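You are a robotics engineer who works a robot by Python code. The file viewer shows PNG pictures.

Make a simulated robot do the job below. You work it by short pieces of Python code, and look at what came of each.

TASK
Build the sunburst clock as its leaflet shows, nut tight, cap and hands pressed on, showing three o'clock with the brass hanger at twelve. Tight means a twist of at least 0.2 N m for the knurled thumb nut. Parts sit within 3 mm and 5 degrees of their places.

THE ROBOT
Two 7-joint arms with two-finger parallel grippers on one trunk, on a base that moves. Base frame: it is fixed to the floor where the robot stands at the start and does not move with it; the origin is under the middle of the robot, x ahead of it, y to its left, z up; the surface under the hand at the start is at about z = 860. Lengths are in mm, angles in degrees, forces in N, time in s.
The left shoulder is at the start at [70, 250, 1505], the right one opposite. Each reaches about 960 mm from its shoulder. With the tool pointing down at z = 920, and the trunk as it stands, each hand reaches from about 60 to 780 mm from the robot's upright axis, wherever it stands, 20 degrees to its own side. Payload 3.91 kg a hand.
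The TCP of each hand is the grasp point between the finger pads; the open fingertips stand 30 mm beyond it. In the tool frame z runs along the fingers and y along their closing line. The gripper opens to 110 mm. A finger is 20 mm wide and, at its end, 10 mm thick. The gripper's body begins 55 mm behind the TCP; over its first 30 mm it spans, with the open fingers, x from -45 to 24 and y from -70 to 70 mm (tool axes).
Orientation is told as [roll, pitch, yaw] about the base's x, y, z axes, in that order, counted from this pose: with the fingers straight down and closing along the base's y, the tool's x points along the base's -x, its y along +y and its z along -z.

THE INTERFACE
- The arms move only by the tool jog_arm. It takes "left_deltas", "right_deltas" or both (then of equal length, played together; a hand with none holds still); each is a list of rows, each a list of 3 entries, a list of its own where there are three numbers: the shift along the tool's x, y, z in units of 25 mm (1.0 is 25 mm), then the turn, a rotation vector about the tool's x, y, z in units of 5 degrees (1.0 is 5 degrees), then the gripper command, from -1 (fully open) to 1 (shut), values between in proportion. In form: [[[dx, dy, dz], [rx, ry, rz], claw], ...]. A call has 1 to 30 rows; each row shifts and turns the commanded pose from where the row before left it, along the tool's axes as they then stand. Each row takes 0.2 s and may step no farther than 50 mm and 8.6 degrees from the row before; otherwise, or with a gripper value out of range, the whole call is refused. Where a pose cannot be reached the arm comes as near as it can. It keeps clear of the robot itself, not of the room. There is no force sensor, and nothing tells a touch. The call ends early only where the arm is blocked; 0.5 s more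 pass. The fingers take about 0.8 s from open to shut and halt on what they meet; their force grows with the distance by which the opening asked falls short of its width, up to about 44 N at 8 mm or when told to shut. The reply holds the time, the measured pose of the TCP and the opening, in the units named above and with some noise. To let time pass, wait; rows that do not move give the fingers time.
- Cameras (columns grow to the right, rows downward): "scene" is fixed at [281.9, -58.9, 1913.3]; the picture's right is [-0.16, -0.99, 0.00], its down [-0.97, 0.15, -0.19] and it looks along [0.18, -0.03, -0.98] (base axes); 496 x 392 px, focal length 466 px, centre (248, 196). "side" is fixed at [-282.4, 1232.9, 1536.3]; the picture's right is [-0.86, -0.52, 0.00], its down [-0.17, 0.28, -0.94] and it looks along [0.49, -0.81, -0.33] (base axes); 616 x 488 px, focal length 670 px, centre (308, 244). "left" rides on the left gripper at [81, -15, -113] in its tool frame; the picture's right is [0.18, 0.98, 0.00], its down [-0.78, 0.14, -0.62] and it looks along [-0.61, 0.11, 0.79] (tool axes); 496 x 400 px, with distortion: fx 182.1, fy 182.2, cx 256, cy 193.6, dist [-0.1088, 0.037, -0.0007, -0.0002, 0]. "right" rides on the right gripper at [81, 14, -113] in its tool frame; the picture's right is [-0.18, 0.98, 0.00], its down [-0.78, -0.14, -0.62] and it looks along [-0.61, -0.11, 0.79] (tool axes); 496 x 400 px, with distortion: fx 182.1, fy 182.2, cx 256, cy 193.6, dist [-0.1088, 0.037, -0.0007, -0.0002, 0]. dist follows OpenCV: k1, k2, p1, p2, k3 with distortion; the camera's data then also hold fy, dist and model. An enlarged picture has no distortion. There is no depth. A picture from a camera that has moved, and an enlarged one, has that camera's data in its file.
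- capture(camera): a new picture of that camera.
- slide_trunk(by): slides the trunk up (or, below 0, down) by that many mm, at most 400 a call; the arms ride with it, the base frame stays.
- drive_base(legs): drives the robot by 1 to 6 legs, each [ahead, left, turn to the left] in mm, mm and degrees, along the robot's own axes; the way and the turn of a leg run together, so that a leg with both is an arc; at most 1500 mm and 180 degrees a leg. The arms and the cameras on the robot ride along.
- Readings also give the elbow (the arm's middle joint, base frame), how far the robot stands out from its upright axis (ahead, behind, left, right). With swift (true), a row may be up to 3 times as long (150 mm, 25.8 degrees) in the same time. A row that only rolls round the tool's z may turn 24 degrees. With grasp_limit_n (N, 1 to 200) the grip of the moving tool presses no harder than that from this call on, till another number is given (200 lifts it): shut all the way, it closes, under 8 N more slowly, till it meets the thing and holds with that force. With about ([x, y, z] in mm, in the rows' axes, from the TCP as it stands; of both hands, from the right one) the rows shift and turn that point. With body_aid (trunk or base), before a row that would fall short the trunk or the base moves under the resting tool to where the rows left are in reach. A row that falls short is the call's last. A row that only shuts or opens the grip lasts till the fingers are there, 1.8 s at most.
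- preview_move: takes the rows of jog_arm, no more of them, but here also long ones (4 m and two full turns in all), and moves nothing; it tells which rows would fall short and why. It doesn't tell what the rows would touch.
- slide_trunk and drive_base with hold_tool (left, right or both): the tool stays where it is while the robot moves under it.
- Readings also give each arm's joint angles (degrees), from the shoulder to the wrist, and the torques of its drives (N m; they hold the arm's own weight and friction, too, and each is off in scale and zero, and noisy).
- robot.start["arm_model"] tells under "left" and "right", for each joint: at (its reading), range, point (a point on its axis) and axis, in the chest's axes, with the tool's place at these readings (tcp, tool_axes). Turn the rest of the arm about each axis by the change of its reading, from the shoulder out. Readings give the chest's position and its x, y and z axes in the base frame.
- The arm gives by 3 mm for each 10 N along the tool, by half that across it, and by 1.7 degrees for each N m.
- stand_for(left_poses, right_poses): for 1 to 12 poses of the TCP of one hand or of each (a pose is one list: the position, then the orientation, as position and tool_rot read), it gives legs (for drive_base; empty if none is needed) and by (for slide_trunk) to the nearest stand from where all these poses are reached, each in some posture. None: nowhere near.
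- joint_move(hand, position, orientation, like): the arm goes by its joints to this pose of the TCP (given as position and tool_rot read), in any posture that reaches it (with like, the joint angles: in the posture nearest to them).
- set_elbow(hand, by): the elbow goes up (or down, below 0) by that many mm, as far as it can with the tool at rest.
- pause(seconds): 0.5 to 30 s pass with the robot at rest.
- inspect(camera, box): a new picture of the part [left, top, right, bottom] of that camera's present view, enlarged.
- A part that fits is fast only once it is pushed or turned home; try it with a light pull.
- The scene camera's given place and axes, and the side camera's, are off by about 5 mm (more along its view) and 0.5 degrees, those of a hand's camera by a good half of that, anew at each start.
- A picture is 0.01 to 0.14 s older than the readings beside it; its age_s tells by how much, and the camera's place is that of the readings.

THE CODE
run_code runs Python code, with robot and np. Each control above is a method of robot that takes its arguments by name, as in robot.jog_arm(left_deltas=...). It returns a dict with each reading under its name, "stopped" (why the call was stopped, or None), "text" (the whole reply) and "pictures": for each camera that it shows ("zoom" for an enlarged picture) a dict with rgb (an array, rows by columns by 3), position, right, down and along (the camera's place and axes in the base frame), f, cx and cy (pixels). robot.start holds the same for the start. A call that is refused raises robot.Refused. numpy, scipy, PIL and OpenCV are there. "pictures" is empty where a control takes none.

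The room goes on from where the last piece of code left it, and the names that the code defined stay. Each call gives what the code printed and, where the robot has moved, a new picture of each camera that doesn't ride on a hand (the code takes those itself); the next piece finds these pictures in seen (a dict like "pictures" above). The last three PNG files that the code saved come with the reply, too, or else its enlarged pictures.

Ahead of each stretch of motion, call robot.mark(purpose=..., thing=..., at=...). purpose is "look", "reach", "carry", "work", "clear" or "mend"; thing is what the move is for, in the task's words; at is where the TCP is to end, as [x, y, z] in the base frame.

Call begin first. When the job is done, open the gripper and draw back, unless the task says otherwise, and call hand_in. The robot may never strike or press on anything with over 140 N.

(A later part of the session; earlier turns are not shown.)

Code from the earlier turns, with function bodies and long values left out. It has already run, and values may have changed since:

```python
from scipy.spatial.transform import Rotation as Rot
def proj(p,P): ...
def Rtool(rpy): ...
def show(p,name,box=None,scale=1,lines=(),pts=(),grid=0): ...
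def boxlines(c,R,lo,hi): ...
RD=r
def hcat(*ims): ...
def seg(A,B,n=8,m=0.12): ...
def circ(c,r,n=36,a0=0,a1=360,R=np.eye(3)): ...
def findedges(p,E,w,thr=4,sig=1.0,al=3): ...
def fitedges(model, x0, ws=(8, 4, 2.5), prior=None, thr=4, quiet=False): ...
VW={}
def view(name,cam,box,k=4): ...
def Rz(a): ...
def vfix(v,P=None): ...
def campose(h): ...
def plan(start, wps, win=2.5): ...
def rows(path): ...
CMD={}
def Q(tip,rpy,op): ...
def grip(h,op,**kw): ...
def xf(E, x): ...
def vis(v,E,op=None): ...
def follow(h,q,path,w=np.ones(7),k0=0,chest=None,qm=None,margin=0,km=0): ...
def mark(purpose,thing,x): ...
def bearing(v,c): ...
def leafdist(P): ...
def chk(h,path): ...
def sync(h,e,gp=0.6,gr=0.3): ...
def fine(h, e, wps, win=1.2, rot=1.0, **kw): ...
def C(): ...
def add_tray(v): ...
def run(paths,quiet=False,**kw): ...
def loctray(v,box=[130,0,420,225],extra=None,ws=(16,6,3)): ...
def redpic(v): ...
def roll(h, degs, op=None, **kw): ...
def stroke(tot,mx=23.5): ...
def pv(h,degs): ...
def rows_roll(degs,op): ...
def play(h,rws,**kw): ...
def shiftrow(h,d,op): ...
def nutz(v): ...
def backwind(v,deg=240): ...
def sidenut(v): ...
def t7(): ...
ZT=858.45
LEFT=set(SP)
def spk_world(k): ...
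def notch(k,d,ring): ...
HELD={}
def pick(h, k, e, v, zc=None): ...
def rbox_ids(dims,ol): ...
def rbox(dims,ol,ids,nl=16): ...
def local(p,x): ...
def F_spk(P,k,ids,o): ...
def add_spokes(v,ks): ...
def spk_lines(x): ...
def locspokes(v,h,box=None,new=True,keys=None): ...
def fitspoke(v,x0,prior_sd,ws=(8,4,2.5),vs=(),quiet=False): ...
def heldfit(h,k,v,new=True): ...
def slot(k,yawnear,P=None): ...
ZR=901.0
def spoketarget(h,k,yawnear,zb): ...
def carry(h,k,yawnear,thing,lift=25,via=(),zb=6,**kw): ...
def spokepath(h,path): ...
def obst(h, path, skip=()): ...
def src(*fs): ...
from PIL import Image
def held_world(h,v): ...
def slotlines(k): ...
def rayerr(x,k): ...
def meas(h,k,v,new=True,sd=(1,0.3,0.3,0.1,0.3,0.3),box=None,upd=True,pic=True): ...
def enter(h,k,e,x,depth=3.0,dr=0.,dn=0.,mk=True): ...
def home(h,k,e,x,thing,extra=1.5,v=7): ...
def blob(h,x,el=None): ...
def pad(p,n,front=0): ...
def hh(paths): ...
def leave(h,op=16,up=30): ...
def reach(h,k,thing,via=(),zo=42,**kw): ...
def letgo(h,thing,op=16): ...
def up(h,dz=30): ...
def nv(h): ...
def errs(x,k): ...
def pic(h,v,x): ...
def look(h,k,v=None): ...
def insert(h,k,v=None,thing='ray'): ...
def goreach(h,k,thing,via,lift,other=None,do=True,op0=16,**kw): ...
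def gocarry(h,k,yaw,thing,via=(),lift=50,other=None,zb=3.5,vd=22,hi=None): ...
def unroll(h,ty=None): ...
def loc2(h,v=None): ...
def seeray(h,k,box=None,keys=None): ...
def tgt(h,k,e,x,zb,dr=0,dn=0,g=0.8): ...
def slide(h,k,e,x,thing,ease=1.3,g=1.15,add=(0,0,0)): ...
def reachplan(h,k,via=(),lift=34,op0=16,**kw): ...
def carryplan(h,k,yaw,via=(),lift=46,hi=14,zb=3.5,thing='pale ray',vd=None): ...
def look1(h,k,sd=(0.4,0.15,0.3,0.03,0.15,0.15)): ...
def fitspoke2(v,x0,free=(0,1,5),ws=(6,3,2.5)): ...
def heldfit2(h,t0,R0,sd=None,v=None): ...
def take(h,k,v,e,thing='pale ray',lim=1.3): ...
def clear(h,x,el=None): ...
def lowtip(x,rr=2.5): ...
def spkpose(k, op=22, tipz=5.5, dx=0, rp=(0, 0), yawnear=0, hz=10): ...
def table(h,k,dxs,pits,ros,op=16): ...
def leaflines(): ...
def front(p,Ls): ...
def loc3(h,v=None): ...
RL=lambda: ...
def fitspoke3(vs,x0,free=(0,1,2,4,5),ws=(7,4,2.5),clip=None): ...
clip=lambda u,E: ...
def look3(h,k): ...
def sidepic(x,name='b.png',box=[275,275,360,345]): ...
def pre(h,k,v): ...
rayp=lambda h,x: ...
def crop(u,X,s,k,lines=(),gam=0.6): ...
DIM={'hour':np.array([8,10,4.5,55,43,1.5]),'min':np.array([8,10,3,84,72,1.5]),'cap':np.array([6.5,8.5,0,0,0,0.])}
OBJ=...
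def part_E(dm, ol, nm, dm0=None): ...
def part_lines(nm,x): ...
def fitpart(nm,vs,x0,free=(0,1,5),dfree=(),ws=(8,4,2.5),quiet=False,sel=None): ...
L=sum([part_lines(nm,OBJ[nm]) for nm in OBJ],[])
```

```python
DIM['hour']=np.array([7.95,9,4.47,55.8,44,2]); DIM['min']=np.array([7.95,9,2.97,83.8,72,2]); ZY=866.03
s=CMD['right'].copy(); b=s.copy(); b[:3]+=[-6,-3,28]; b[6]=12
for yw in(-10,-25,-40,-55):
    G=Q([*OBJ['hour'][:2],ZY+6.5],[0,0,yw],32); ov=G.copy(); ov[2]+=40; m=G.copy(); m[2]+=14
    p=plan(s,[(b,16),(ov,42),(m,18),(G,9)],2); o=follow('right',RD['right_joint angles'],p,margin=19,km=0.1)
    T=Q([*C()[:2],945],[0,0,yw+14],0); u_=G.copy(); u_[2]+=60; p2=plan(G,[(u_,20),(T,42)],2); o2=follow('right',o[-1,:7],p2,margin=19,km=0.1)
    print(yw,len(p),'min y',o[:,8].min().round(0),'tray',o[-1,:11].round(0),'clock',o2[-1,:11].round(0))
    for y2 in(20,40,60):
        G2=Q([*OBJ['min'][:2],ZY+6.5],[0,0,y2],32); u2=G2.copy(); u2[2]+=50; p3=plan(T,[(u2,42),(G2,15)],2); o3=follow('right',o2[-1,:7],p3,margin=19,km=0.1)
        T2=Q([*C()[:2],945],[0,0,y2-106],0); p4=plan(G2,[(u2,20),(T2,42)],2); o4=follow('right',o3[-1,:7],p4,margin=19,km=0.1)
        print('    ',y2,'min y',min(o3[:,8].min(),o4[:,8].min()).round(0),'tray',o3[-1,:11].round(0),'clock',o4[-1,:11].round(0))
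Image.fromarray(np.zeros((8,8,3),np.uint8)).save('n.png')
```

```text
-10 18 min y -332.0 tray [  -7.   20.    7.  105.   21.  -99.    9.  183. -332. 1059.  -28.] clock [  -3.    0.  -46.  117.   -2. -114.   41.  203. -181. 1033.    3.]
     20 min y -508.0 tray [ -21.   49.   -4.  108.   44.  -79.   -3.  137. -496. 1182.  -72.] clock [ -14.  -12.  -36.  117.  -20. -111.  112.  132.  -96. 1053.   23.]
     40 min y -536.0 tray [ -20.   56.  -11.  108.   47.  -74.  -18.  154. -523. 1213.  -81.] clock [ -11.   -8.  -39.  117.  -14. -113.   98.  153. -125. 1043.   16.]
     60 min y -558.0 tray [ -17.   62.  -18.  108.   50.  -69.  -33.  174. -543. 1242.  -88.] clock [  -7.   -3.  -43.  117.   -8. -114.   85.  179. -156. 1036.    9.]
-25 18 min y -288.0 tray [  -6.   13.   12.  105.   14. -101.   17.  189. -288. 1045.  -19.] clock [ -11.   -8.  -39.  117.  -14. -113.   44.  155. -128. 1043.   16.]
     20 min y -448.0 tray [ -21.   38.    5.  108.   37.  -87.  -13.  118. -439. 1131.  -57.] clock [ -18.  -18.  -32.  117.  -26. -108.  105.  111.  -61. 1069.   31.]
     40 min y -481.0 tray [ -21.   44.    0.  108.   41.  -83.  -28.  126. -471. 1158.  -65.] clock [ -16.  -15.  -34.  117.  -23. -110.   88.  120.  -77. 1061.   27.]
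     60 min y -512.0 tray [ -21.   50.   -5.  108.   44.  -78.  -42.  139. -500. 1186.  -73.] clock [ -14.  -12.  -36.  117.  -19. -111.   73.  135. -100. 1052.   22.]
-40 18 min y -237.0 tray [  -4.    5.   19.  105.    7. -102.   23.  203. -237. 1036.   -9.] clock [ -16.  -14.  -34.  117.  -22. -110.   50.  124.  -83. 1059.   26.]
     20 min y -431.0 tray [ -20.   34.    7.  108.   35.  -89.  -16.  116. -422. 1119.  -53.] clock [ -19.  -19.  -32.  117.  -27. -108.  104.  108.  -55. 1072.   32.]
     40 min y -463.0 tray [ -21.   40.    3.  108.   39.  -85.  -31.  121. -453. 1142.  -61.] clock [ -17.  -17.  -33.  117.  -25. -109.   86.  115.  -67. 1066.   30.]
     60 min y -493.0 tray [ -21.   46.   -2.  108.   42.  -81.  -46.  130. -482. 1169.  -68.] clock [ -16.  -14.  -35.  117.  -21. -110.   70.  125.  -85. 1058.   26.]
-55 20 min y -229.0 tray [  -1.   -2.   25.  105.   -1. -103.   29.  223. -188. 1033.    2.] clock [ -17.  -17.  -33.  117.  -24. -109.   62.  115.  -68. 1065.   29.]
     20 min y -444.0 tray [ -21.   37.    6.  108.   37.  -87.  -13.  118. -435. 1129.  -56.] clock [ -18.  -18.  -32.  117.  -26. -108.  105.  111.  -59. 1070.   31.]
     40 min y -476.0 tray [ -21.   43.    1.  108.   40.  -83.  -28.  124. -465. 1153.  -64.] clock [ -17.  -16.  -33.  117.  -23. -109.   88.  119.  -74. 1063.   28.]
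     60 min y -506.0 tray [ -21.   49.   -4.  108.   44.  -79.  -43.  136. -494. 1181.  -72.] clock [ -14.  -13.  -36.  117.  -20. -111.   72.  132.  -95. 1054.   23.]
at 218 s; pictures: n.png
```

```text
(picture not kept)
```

```python
GH=Q([*OBJ['hour'][:2],ZY+6.5],[0,0,-5],32); ov=GH.copy(); ov[2]+=42; m=GH.copy(); m[2]+=14
pr=plan(s,[(b,16),(ov,42),(m,18),(GH,9)],2); chk('right',pr); obst('right',pr[2:]); print(np.round([lowtip(x) for x in pr]),pr[:,:2].round(0).T)
T8=spoketarget('left',8,-63,ZR+4); ov=T8.copy(); ov[2]+=15; s_=CMD['left'].copy(); a=s_.copy(); a[:3]+=[-12,2,46]
pl=plan(s_,[(a,18),(np.array([640,90,952,0,-16,-12,0]),40),(np.array([480,135,956,0,-16,-50,0]),42),(ov,36),(T8,7)],2); hh({'left':pl,'right':pr})
mark('carry','pale ray',T8-[0,0,20,0,0,0,0]); r=run({'left':pl,'right':pr})
v,e=loc3('left'); x=held_world('left',v); rayerr(x,8); show(vfix(v),'a.png',None,0.9,slotlines(0)+spk_lines(x)+RL())
```

```text
right elbow y [-229. -229. -233. -240. -249. -258. -268. -278. -289. -301. -314. -329. -341. -345. -345. -345. -346.] 
  end q [ -8.  22.   5. 105.  23. -98.   6.] swivel -31.0 q min [ -43.    7.  -36.  105.  -23. -103.    6.] max [ -7.  22.   7. 134.  23. -52.   7.]
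  clear {'fing': 116, 'body': 119, 'hull': 119, 'flange': 142, 'cam': 202, 'wrist': 153, 'arm': 162} lowest tip 872.5
  over {'ring': 12.6, 'hanger': 37.6}
[900. 903. 915. 924. 926. 924. 922. 921. 919. 918. 917. 916. 915. 909. 895. 882. 875. 873.] [[ 365.  364.  362.  366.  382.  401.  421.  440.  460.  479.  499.  519.  538.  551.  555.  555.  555.  555.]
 [  21.   21.   19.    6.  -24.  -61.  -98. -134. -171. -208. -244. -281. -318. -342. -349. -349. -349. -349.]]
hand to hand [181 181 179 165 137 133 143 158 181 232 282 339 362 367 367 367 368]
17 rows
t 221.8 stopped None chest [147.5, 55.6, 1432.6] out [455.0, 290.0, 564.0, 461.0]
  left [415.2, 133.1, 942.5] [0.0, -15.9, -63.5] op 4.7 q [37.5, 39.9, -98.7, 127.8, 23.1, -70.9, 32.8] el [406.7, 546.3, 1176.9] tq [9.31, 3.53, 3.52, 6.64, -0.27, 0.12, 0.12]
  right [553.5, -348.3, 902.9] [0.0, 0.2, -5.0] op 31.8 q [-7.7, 19.5, 7.1, 104.8, 20.4, -98.6, 3.4] el [184.1, -327.8, 1060.1] tq [4.15, 6.3, 4.27, 5.5, 0.1, 0.08, 0.02]
113left e [415.73 134.4  941.55   0.03 -16.02 -63.52] sd [0.04 0.03 0.07 0.09 0.05 0.06] e-cmd [ 1.79  1.68 -0.5 ] j4 6.64 113left [('ringo', 26, 0.23), ('ringi', 32, 0.43), ('ringn', 32, 1.17)]
 ray vs slot 8: radial 0.54, lateral inner -2.37 outer -2.37, bottom over ring top inner 3.75 outer 3.43, roll 0.03
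at 222 s; pictures: scene, side, a.png
```

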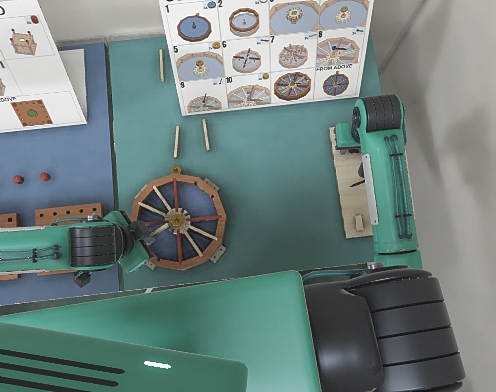

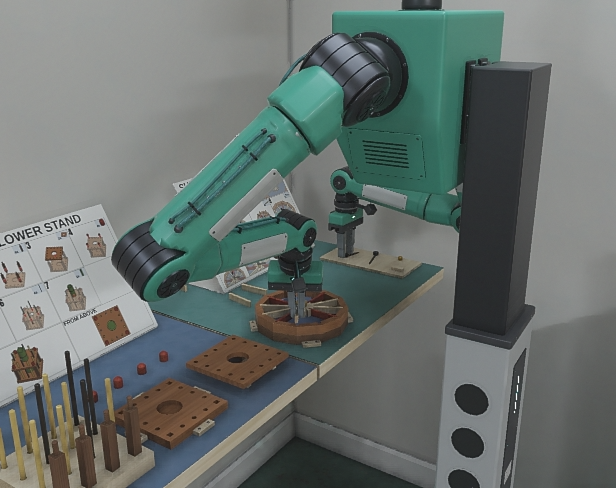

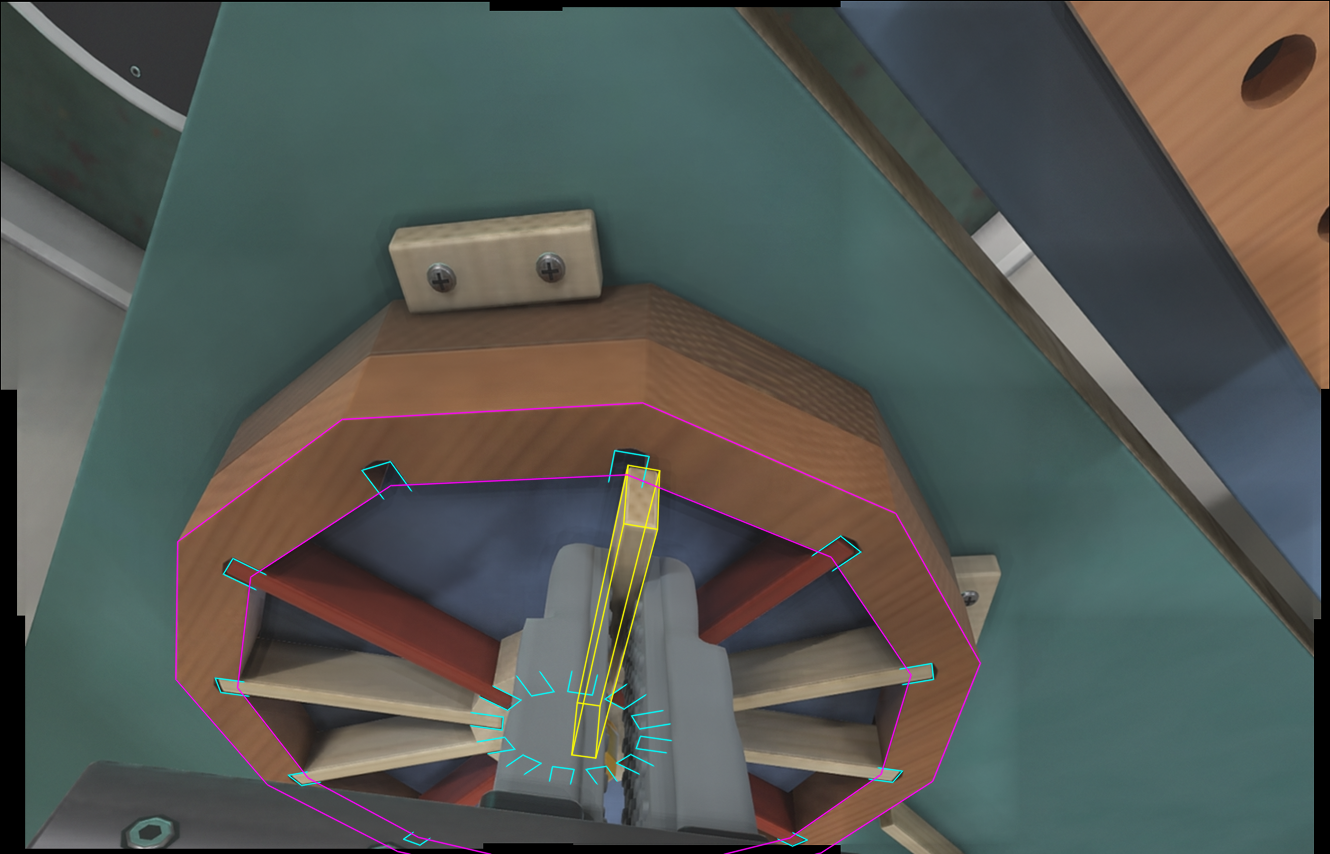

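```python
h,k='left',8
fine(h,e,[(tgt(h,k,e,x,ZR+1.5,g=0.85),3)],win=0.3,quiet=True); v,e,x=look3(h,k)
u=nv('scene'); view(u,'scene',[140,200,200,260],6); xs,d=fitspoke3([u],x,free=(0,1),ws=(4,3,2.5),clip=lambda u,E:E[:,0]>8); print(d); rayerr(xs,k)
p=vfix(u); q=proj(p,x[:3]+Rz(x[5])@[22,0,0])[0]; b=[q[0]-70,q[1]-60,q[0]+70,q[1]+60]
Image.fromarray(hcat(show(p,None,b,5),show(p,None,b,5,spk_lines(x)+slotlines(0)))).save('a.png'); pic(h,v,x)
```

```text
114left e [413.46 133.25 939.9    0.04 -16.03 -63.51] sd [0.04 0.03 0.06 0.08 0.05 0.06] e-cmd [ 1.05  1.96 -0.16] j4 6.74 114left [('ringo', 26, 0.22), ('ringi', 32, 0.36), ('ringn', 32, 1.25)]
 ray vs slot 8: radial 0.52, lateral inner 0.16 outer 0.17, bottom over ring top inner 2.10 outer 1.77, roll 0.04
n [32] of [32] mad px 0.54
[-0.69 -0.03]
 ray vs slot 8: radial 1.21, lateral inner 0.18 outer 0.20, bottom over ring top inner 2.10 outer 1.77, roll 0.04
at 223 s; pictures: scene, side, a.png, left.png
```

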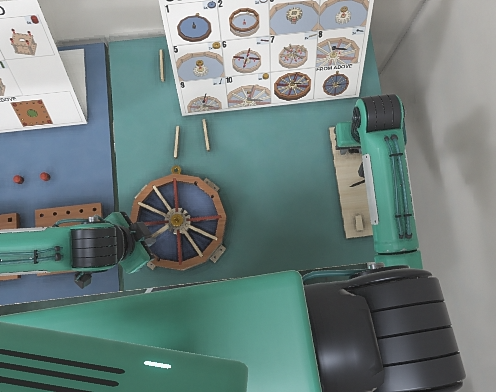

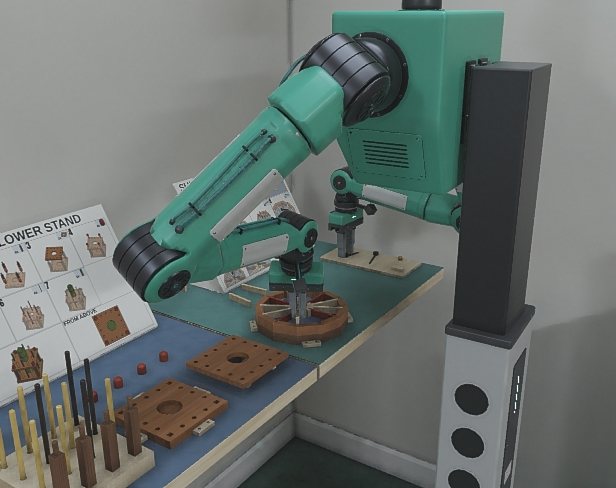

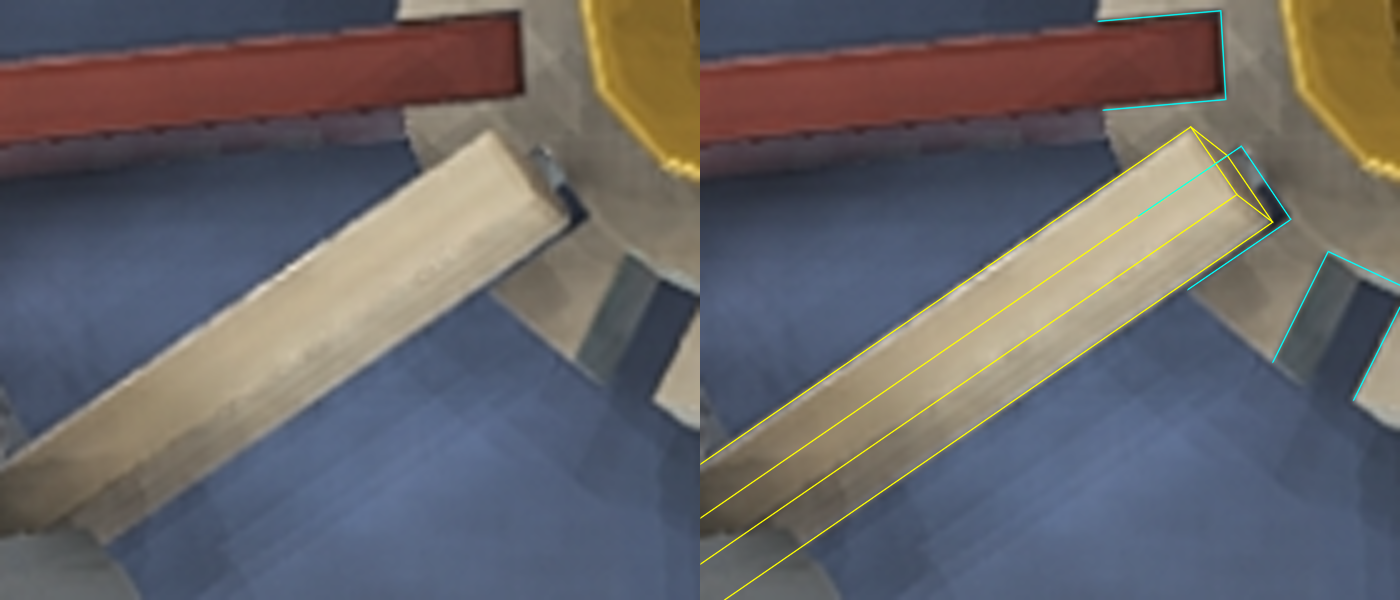

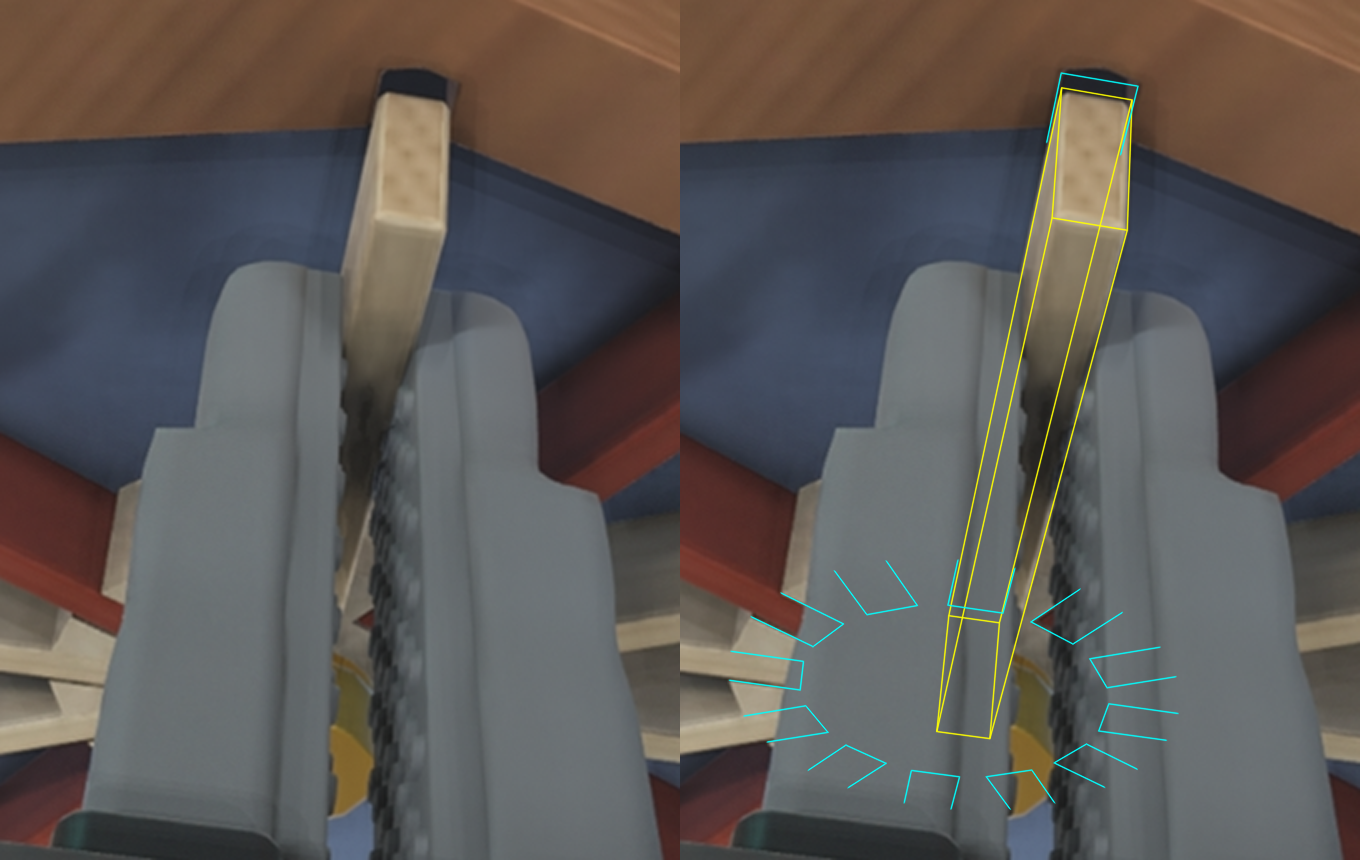

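```python
fine(h,e,[(tgt(h,k,e,x,ZR+1.0),1.5,None,0.7),(tgt(h,k,e,x,ZR-3),3)],win=0.3,quiet=True); v,e,x=look3(h,k); E=errs(x,k)
if E[3:].max()<-1.8: home(h,k,e,x,'pale ray'); v,e,x=look3(h,k)
pic(h,v,x)
```

```text
116left e [414.19 133.14 935.62  -0.13 -15.26 -63.47] sd [0.05 0.03 0.06 0.08 0.05 0.06] e-cmd [1.39 2.28 0.4 ] j4 6.14 116left [('ringo', 20, 0.22), ('ringi', 32, 0.21), ('ringn', 32, 1.19)]
 ray vs slot 8: radial 0.60, lateral inner -0.32 outer -0.32, bottom over ring top inner -2.96 outer -2.29, roll -0.13
t 224.5 stopped None chest [147.1, 55.7, 1432.7] out [455.0, 290.0, 560.0, 461.0]
  left [413.1, 131.1, 922.6] [-0.1, -15.6, -63.3] op 4.7 q [36.2, 39.1, -99.1, 125.0, 22.0, -69.1, 32.4] el [403.4, 541.8, 1170.7] tq [7.89, 4.02, 2.65, 4.27, 0.0, 0.23, 0.15]
117left e [414.12 132.53 922.36  -0.02 -15.57 -63.42] sd [0.06 0.04 0.06 0.08 0.05 0.05] e-cmd [1.32 1.67 1.97] j4 4.27 117left [('ringo', 16, 0.14), ('ringi', 32, 0.28), ('ringn', 32, 1.36)]
 ray vs slot 8: radial -0.12, lateral inner -0.14 outer -0.03, bottom over ring top inner -15.89 outer -15.63, roll -0.02
at 225 s; pictures: scene, side, left.png
```

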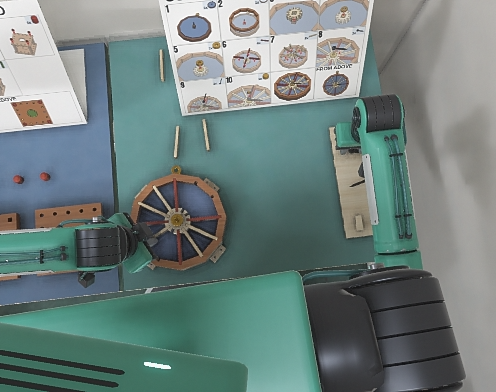

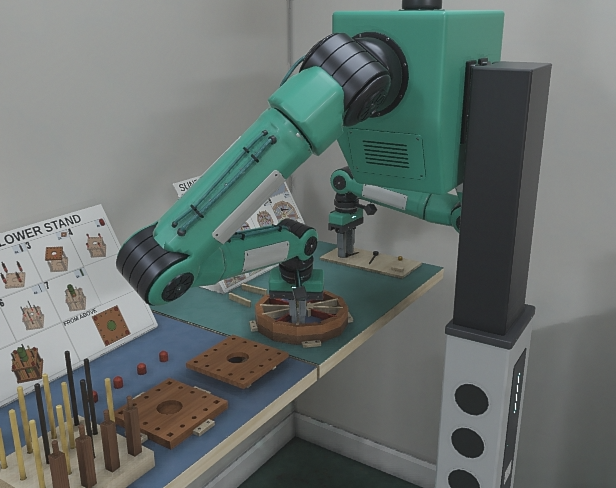

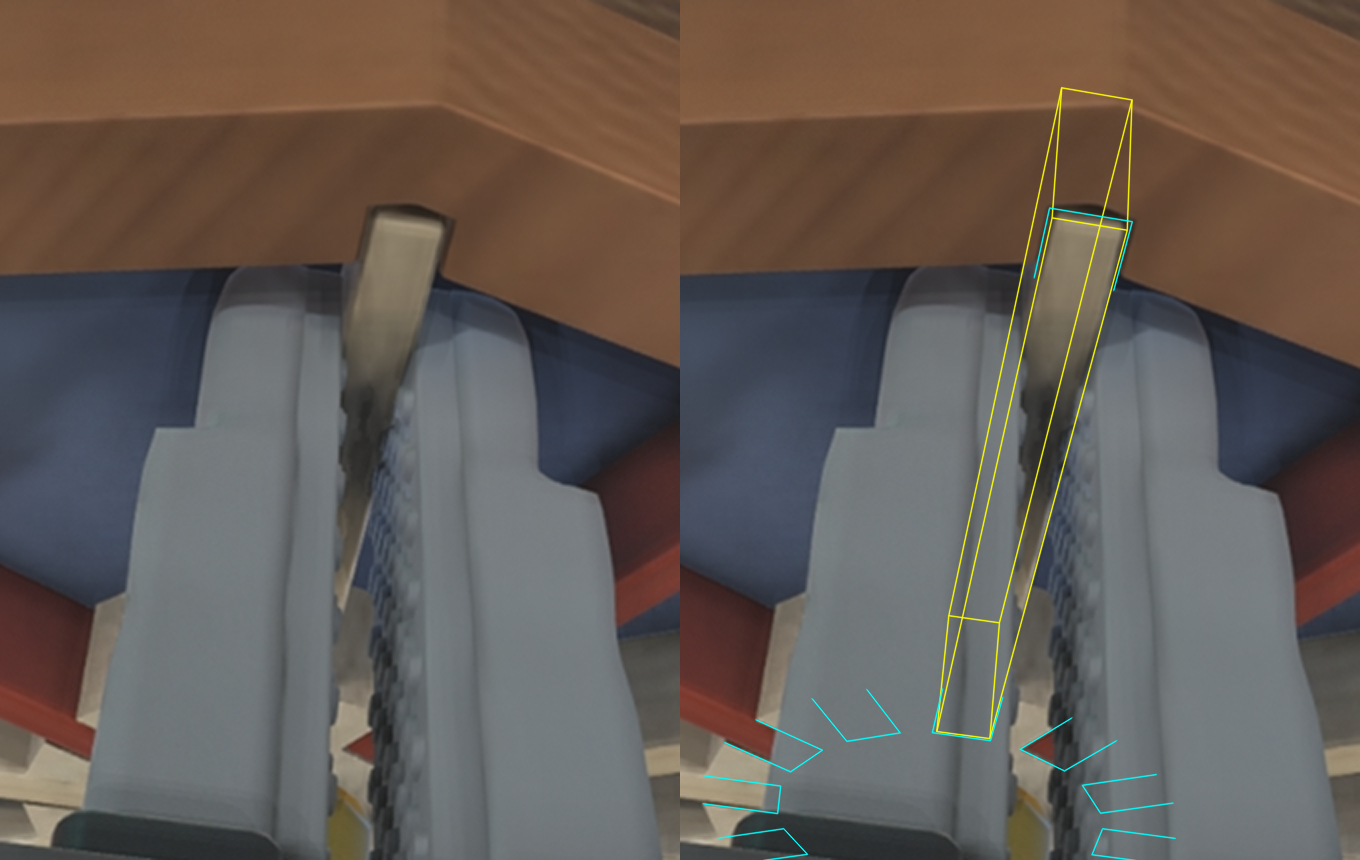

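```python
sync('left',e,0.5,0.3)
table('left','L4',(-14,-8,0),(0,-5),(-12,-15,-18,-21,-24),op=18)
s=CMD['left'].copy(); s[6]=13; b=s.copy(); b[2]+=36
G4=spkpose('L4',op=19,tipz=3.5,dx=-6,rp=(-18,0)); R4=Rtool(G4[3:6]); A4=G4.copy(); A4[:3]-=48*R4[:,2]; A4[1]+=3; M4=G4.copy(); M4[:3]-=15*R4[:,2]
pl=plan(s,[(b,20),(np.array([680,110,952,-14,-5,-15,18]),42),(A4,36),(M4,16),(G4,8)],2); o=chk('left',pl); obst('left',pl[2:],skip=['L4'])
cs=[clear('left',x,e_[7:10]) for x,e_ in zip(pl[1:],o)]
for kk in cs[0]: print(kk,np.round([c[kk] for c in cs[-11:]]))
print(pl[-11:].round(0)); print(o[-1].round(0)); print(robot.preview_move(left_deltas=rows(pl))['text'])
Image.fromarray(np.zeros((8,8,3),np.uint8)).save('n.png')
```

```text
tracking error [ 1.32  1.67  1.97  0.01 -0.22  0.09]
L4 dx -14 rolls (-12, -15, -18, -21, -24)
  0   53   5  45  10  7.0|   56  11  45  22  7.8|   59  17  47  33  8.7|   62  22  50  32  9.5|   66  26  54  22 10.3|
 -5   48   2  34  14  6.8|   51   7  34  24  7.7|   54  13  37  35  8.6|   58  18  41  34  9.4|   62  22  47  23 10.2|
L4 dx -8 rolls (-12, -15, -18, -21, -24)
  0   57   9  50  10  7.0|   59  13  50  21  7.8|   62  19  51  27  8.7|   66  25  54  26  9.5|   69  30  53  22 10.3|
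 -5   52   4  39  12  6.8|   55   9  39  23  7.7|   58  15  41  34  8.6|   61  20  45  33  9.4|   65  25  50  22 10.2|
L4 dx 0 rolls (-12, -15, -18, -21, -24)
  0   63  16  46  10  7.0|   65  18  46  19  7.8|   68  23  46  19  8.7|   71  29  46  18  9.5|   74  34  45  18 10.3|
 -5   58   7  46  11  6.8|   60  12  46  22  7.7|   63  18  48  33  8.6|   66  24  51  33  9.4|   69  29  54  22 10.2|
left elbow y [543. 544. 543. 538. 531. 521. 510. 498. 483. 465. 444. 419. 391. 365. 349. 338. 330. 326. 324.] 
  end q [ 53.   5. -70.  43.  70. -65.  26.] swivel 61.0 q min [ 37.   5. -99.  43.  23. -73.  26.] max [ 54.  39. -69. 128.  70. -65.  43.]
  clear {'fing': 48, 'body': 20, 'hull': 27, 'flange': 46, 'cam': 43, 'wrist': 24, 'arm': 33} lowest tip 867.3
  over {'ring': 5.4, 'hanger': 30.4}
fing [88. 62. 49. 48. 51. 60. 62. 61. 62. 63. 63.]
body [102.  82.  52.  27.  24.  21.  22.  21.  21.  20.  20.]
hull [102.  79.  51.  27.  30.  41.  45.  48.  50.  52.  52.]
flange [133. 107.  85.  67.  57.  54.  51.  48.  47.  46.  46.]
cam [189. 158. 130. 103.  80.  65.  56.  50.  46.  44.  43.]
wrist [133. 102.  76.  53.  36.  31.  24.  24.  24.  25.  25.]
arm [149. 118.  91.  66.  45.  34.  33.  35.  36.  37.  38.]
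[[655. 112. 952. -13.  -6. -20.  18.]
 [693. 107. 951. -14.  -5. -15.  18.]
 [728. 102. 949. -15.  -3. -12.  18.]
 [762.  96. 947. -16.  -2.  -9.  19.]
 [796.  90. 945. -17.  -1.  -7.  19.]
 [819.  84. 939. -18.  -0.  -5.  19.]
 [826.  78. 927. -18.  -0.  -4.  19.]
 [825.  73. 914. -18.  -0.  -4.  19.]
 [825.  69. 905. -18.  -0.  -4.  19.]
 [825.  67. 900. -18.  -0.  -4.  19.]
 [825.  67. 898. -18.   0.  -4.  19.]]
[  53.    5.  -70.   43.   70.  -65.   26.  535.  324. 1197.   61.]
every row is in reach
at 225 s; pictures: scene, side, n.png
```

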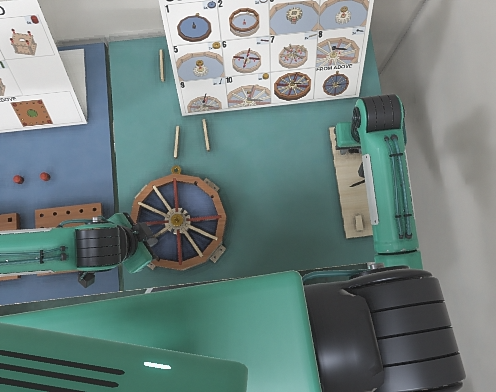

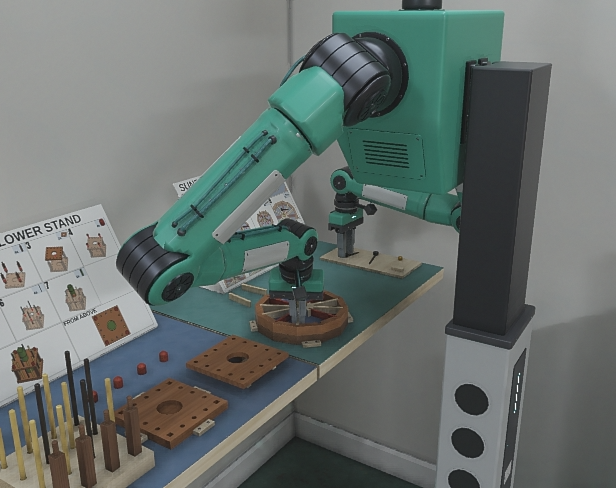

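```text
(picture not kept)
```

```python
ims=[]
for u in VW:
    p=vfix(u); X=np.array([800,25,900.]); q=proj(p,X)[0]; d=(X-p['position'])@p['along']
    if d>20 and 0<q[0]<p['rgb'].shape[1] and 0<q[1]<p['rgb'].shape[0]: print(u,q.round(0),round(d),end='; ')
def body_lines(x): R=Rtool(x[3:6]); return boxlines(x[:3],R,np.array([-24,-63,-103]),np.array([24,63,-55]))
p=vfix('0side'); q=proj(p,[800,25,930])[0]; show(p,'a.png',[q[0]-200,q[1]-250,q[0]+250,q[1]+150],2.5,leaflines()+body_lines(G4))
p=vfix('10left'); show(p,'b.png',None,0.9,front(p,leaflines()))
```

```text
0scene [377. 196.] 1073; 0side [263. 210.] 1713; 0left [698. 819.] 392; 0right [1004.  928.] 456; 1left [645. 907.] 338; 1right [1381.  822.] 320; hubscene [446. 101.] 1073; hubside [418.  92.] 1713; 10left [180. 812.] 171; 11left [104. 893.] 143; gb [113. 410.] 1713; gb2 [377.  96.] 1073; 103right [619. 955.] 538; 104right [451. 924.] 538; 105right [451. 929.] 538; 106right [453. 941.] 536;
at 225 s; pictures: a.png, b.png
```

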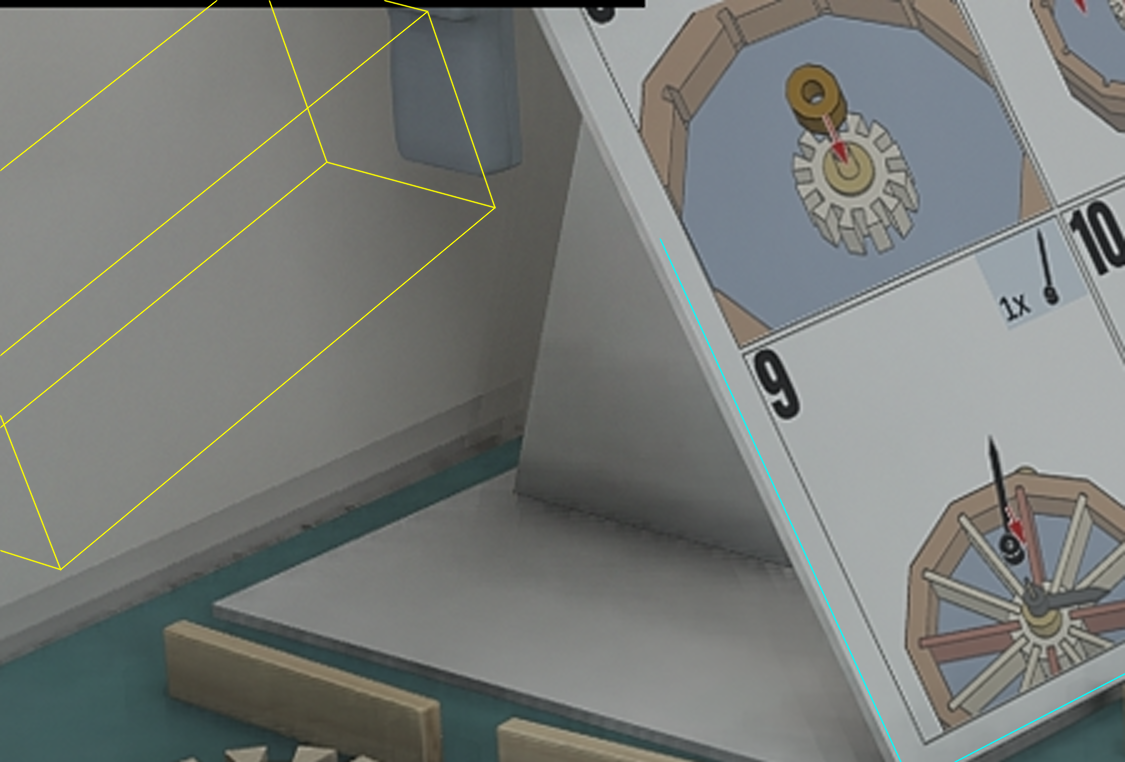

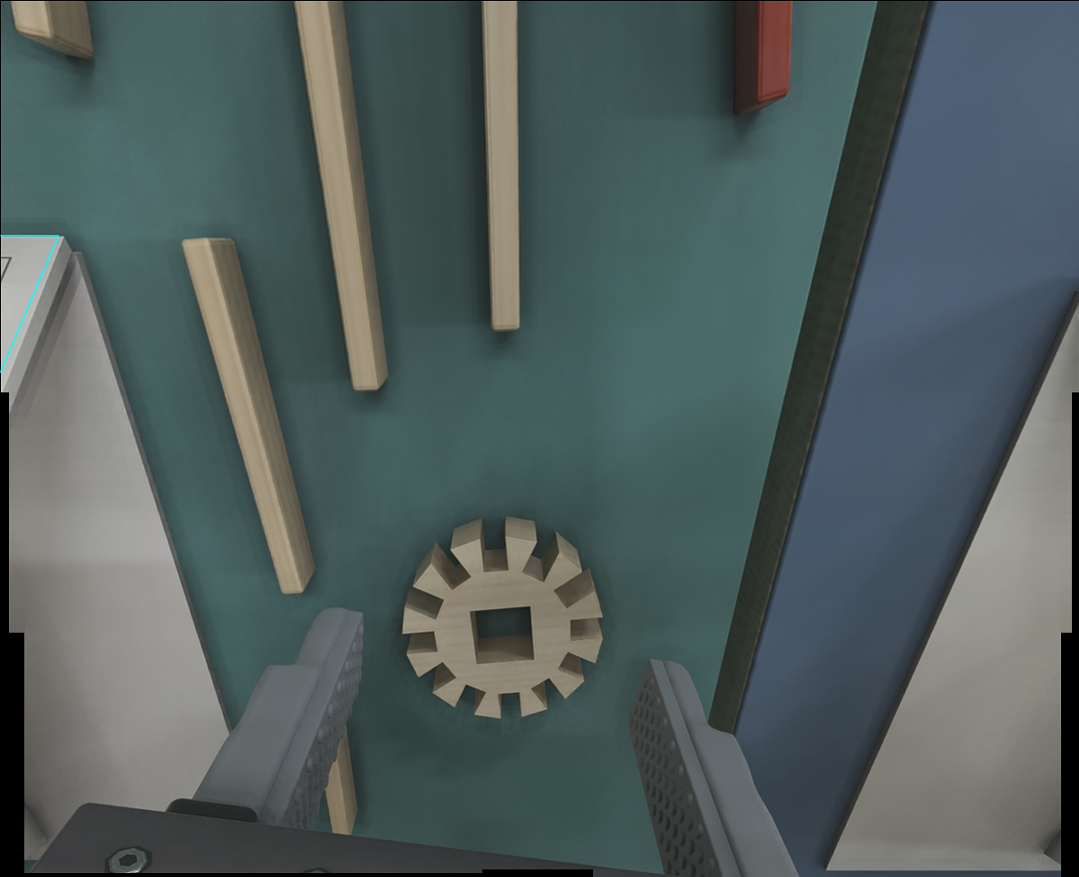

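```python
letgo('left','pale ray',op=13); mark('reach','pale ray',G4); r=run({'left':pl})
vl,el=seeray('left','L4',box=[120,0,400,225]); print('low tip',lowtip(el)-ZT,clear('left',el),'raw',campose('left')[0], 'planned',R4.T@(spk_world('L4')[:3]-G4[:3]))
```

```text
opened 12.6
19 rows
t 230.0 stopped None chest [149.1, 54.5, 1433.9] out [742.0, 290.0, 354.0, 462.0]
  left [824.7, 67.3, 895.0] [-17.9, 0.1, -4.5] op 17.7 q [52.6, 5.6, -70.2, 43.9, 70.1, -64.2, 26.4] el [535.5, 326.3, 1196.0] tq [21.62, -1.8, 4.25, 3.82, 0.44, 0.21, 0.06]
118left est [823.82  67.32 895.17 -18.02   0.05  -4.61  19.  ] sd [0.13 0.14 0.07 0.11 0.1  0.26] e-cmd [-1.11  0.43 -2.59 -0.02  0.05 -0.16]
118left [('L4', 31, 0.14)]
ray in tool [-7.2  -0.48 30.35] tip 6.288382868293411
low tip 0.8993885706582887 {'fing': np.float64(63.59023957999966), 'body': np.float64(20.988072519384165), 'hull': np.float64(52.66709735112761), 'flange': np.float64(46.717867066803365), 'cam': np.float64(43.73395341972174), 'wrist': np.float64(25.351062706360494)} raw [823.67  67.19 894.99] planned [-6.    0.62 32.72]
at 230 s; pictures: scene, side, left2.png
```

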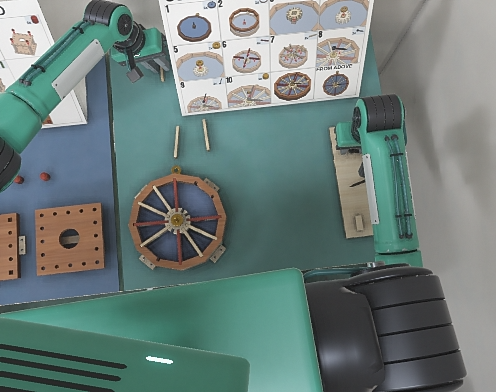

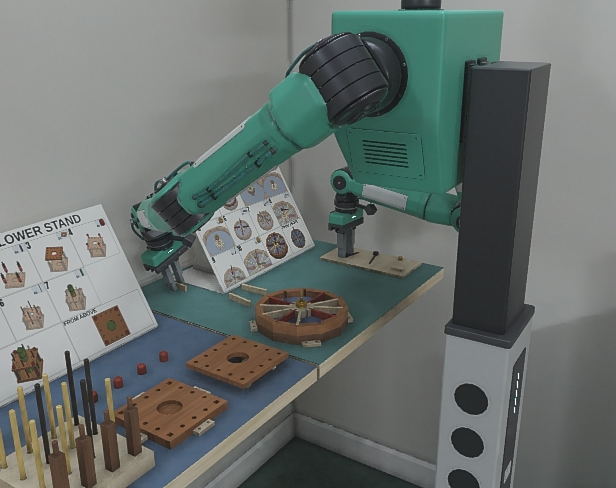

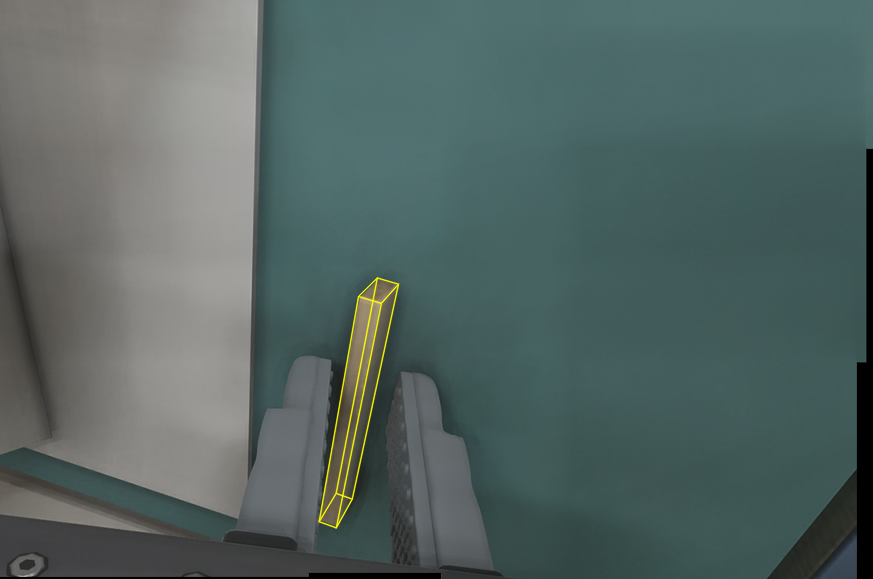

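```python
t,Rh=pre('left','L4',vl); t[2]=(el[2]-ZT-8.54)/np.cos(np.radians(18)); r=grip('left',0); print(r['left_opening'],r['left_position']); LEFT.discard('L4'); heldfit2('left',t,Rh); sync('left',el,0.6,0.3)
T7=spoketarget('left',7,-33,ZR+3.5); ov=T7.copy(); ov[2]+=14; s=CMD['left'].copy(); a=s.copy(); a[:3]-=44*Rtool(s[3:6])[:,2]; a[1]+=4
pl=plan(s,[(a,16),(np.array([690,112,950,-15,0,-10,0]),38),(np.array([470,140,955,-2,0,-28,0]),44),(ov,34),(T7,7)],2); o=chk('left',pl); obst('left',pl); print(np.round([leafdist(rayp('left',x)).min() for x in pl]))
```

```text
left before grip [-7.2  -0.48 30.35] skew 0.14
4.6 [823.2, 67.0, 895.5]
n [23] of [23] mad px 0.49
held [-6.88 -0.2  29.63] angles [ 0.  -0.1 -0.1] change [-0.32 -0.3  -0.1 ]
  tracking error [-1.11  0.43 -2.59 -0.02  0.05 -0.16]
left elbow y [330. 340. 352. 373. 402. 430. 454. 473. 489. 500. 509. 513. 506. 489. 473. 468. 468. 468.] 
  end q [ 37.  27. -96. 123.  34. -92.  64.] swivel 56.0 q min [ 37.   6. -96.  45.  34. -93.  27.] max [ 54.  34. -70. 124.  70. -65.  65.]
  clear {'fing': 59, 'body': 21, 'hull': 28, 'flange': 47, 'cam': 45, 'wrist': 25, 'arm': 32} lowest tip 865.8
  over {'hanger': 28.5, 'ring': 3.5, 'nut': -7.5}
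[ 80.  79.  77.  75.  70.  62.  65.  66.  71.  92. 122. 157. 194. 224. 248. 266. 271. 270. 270.]
at 231 s; pictures: scene, side, left.png
```

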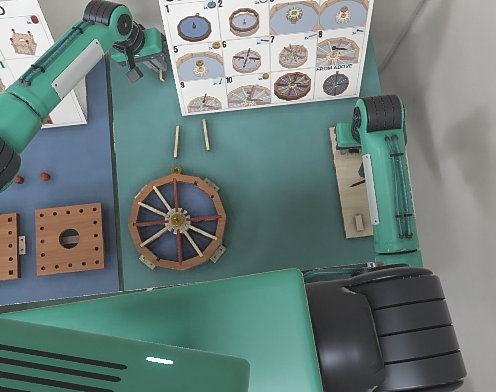

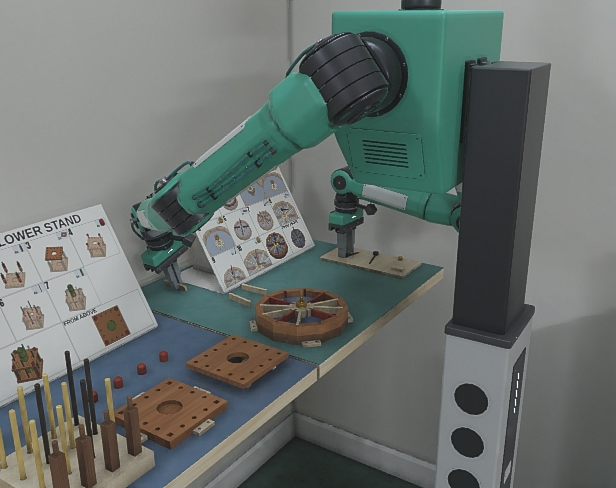

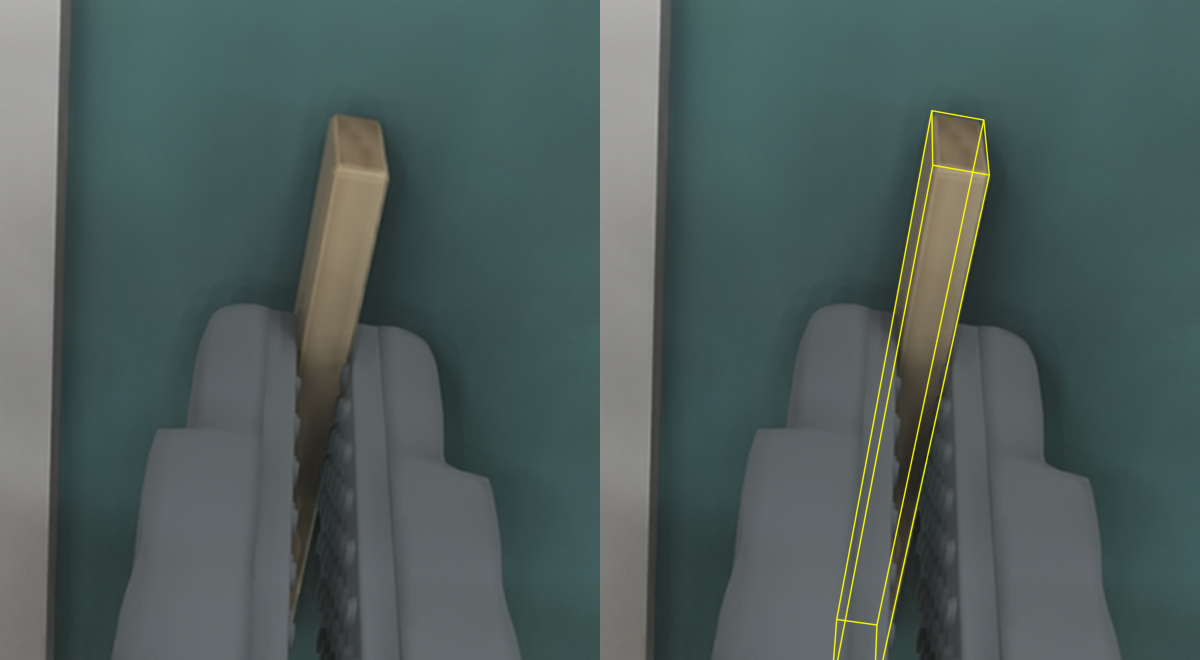

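```python
mark('carry','pale ray',T7-[0,0,19.5,0,0,0,0]); r=run({'left':pl})
h,k='left',7
v,e=loc2(h); heldfit2(h,HELD[h][0],Rh,v=v); x=held_world(h,v); rayerr(x,k); pic(h,v,x)
u=nv('scene'); view(u,'scene',[140,200,200,260],6)
p=vfix(u); q=proj(p,x[:3]+Rz(x[5])@[22,0,0])[0]; b=[q[0]-70,q[1]-60,q[0]+70,q[1]+60]
Image.fromarray(hcat(show(p,None,b,5),show(p,None,b,5,spk_lines(x)+slotlines(0)))).save('a.png')
```

```text
18 rows
t 234.5 stopped None chest [147.9, 54.2, 1433.6] out [455.0, 290.0, 477.0, 462.0]
  left [396.9, 95.9, 943.3] [-0.1, 0.4, -33.2] op 4.6 q [36.5, 26.4, -95.6, 122.2, 34.1, -91.9, 64.1] el [433.0, 464.8, 1137.2] tq [9.8, 0.64, 3.83, 6.27, 0.08, -0.05, 0.09]
120left e [396.82  95.98 942.29  -0.07   0.34 -33.07] e-cmd [ 1.11 -2.42  0.15] ring [448.92  63.25  -3.35] j4 6.27 120left [('ringo', 24, 0.45), ('ringi', 32, 0.28)]
n [23] of [23] mad px 0.5
held [-6.75 -0.17 29.63] angles [ 0.   -0.1  -0.09] change [-0.13 -0.27 -0.09]
 ray vs slot 7: radial -1.97, lateral inner 1.13 outer 1.62, bottom over ring top inner 3.46 outer 3.78, roll -0.07
at 235 s; pictures: scene, side, left.png, a.png
```

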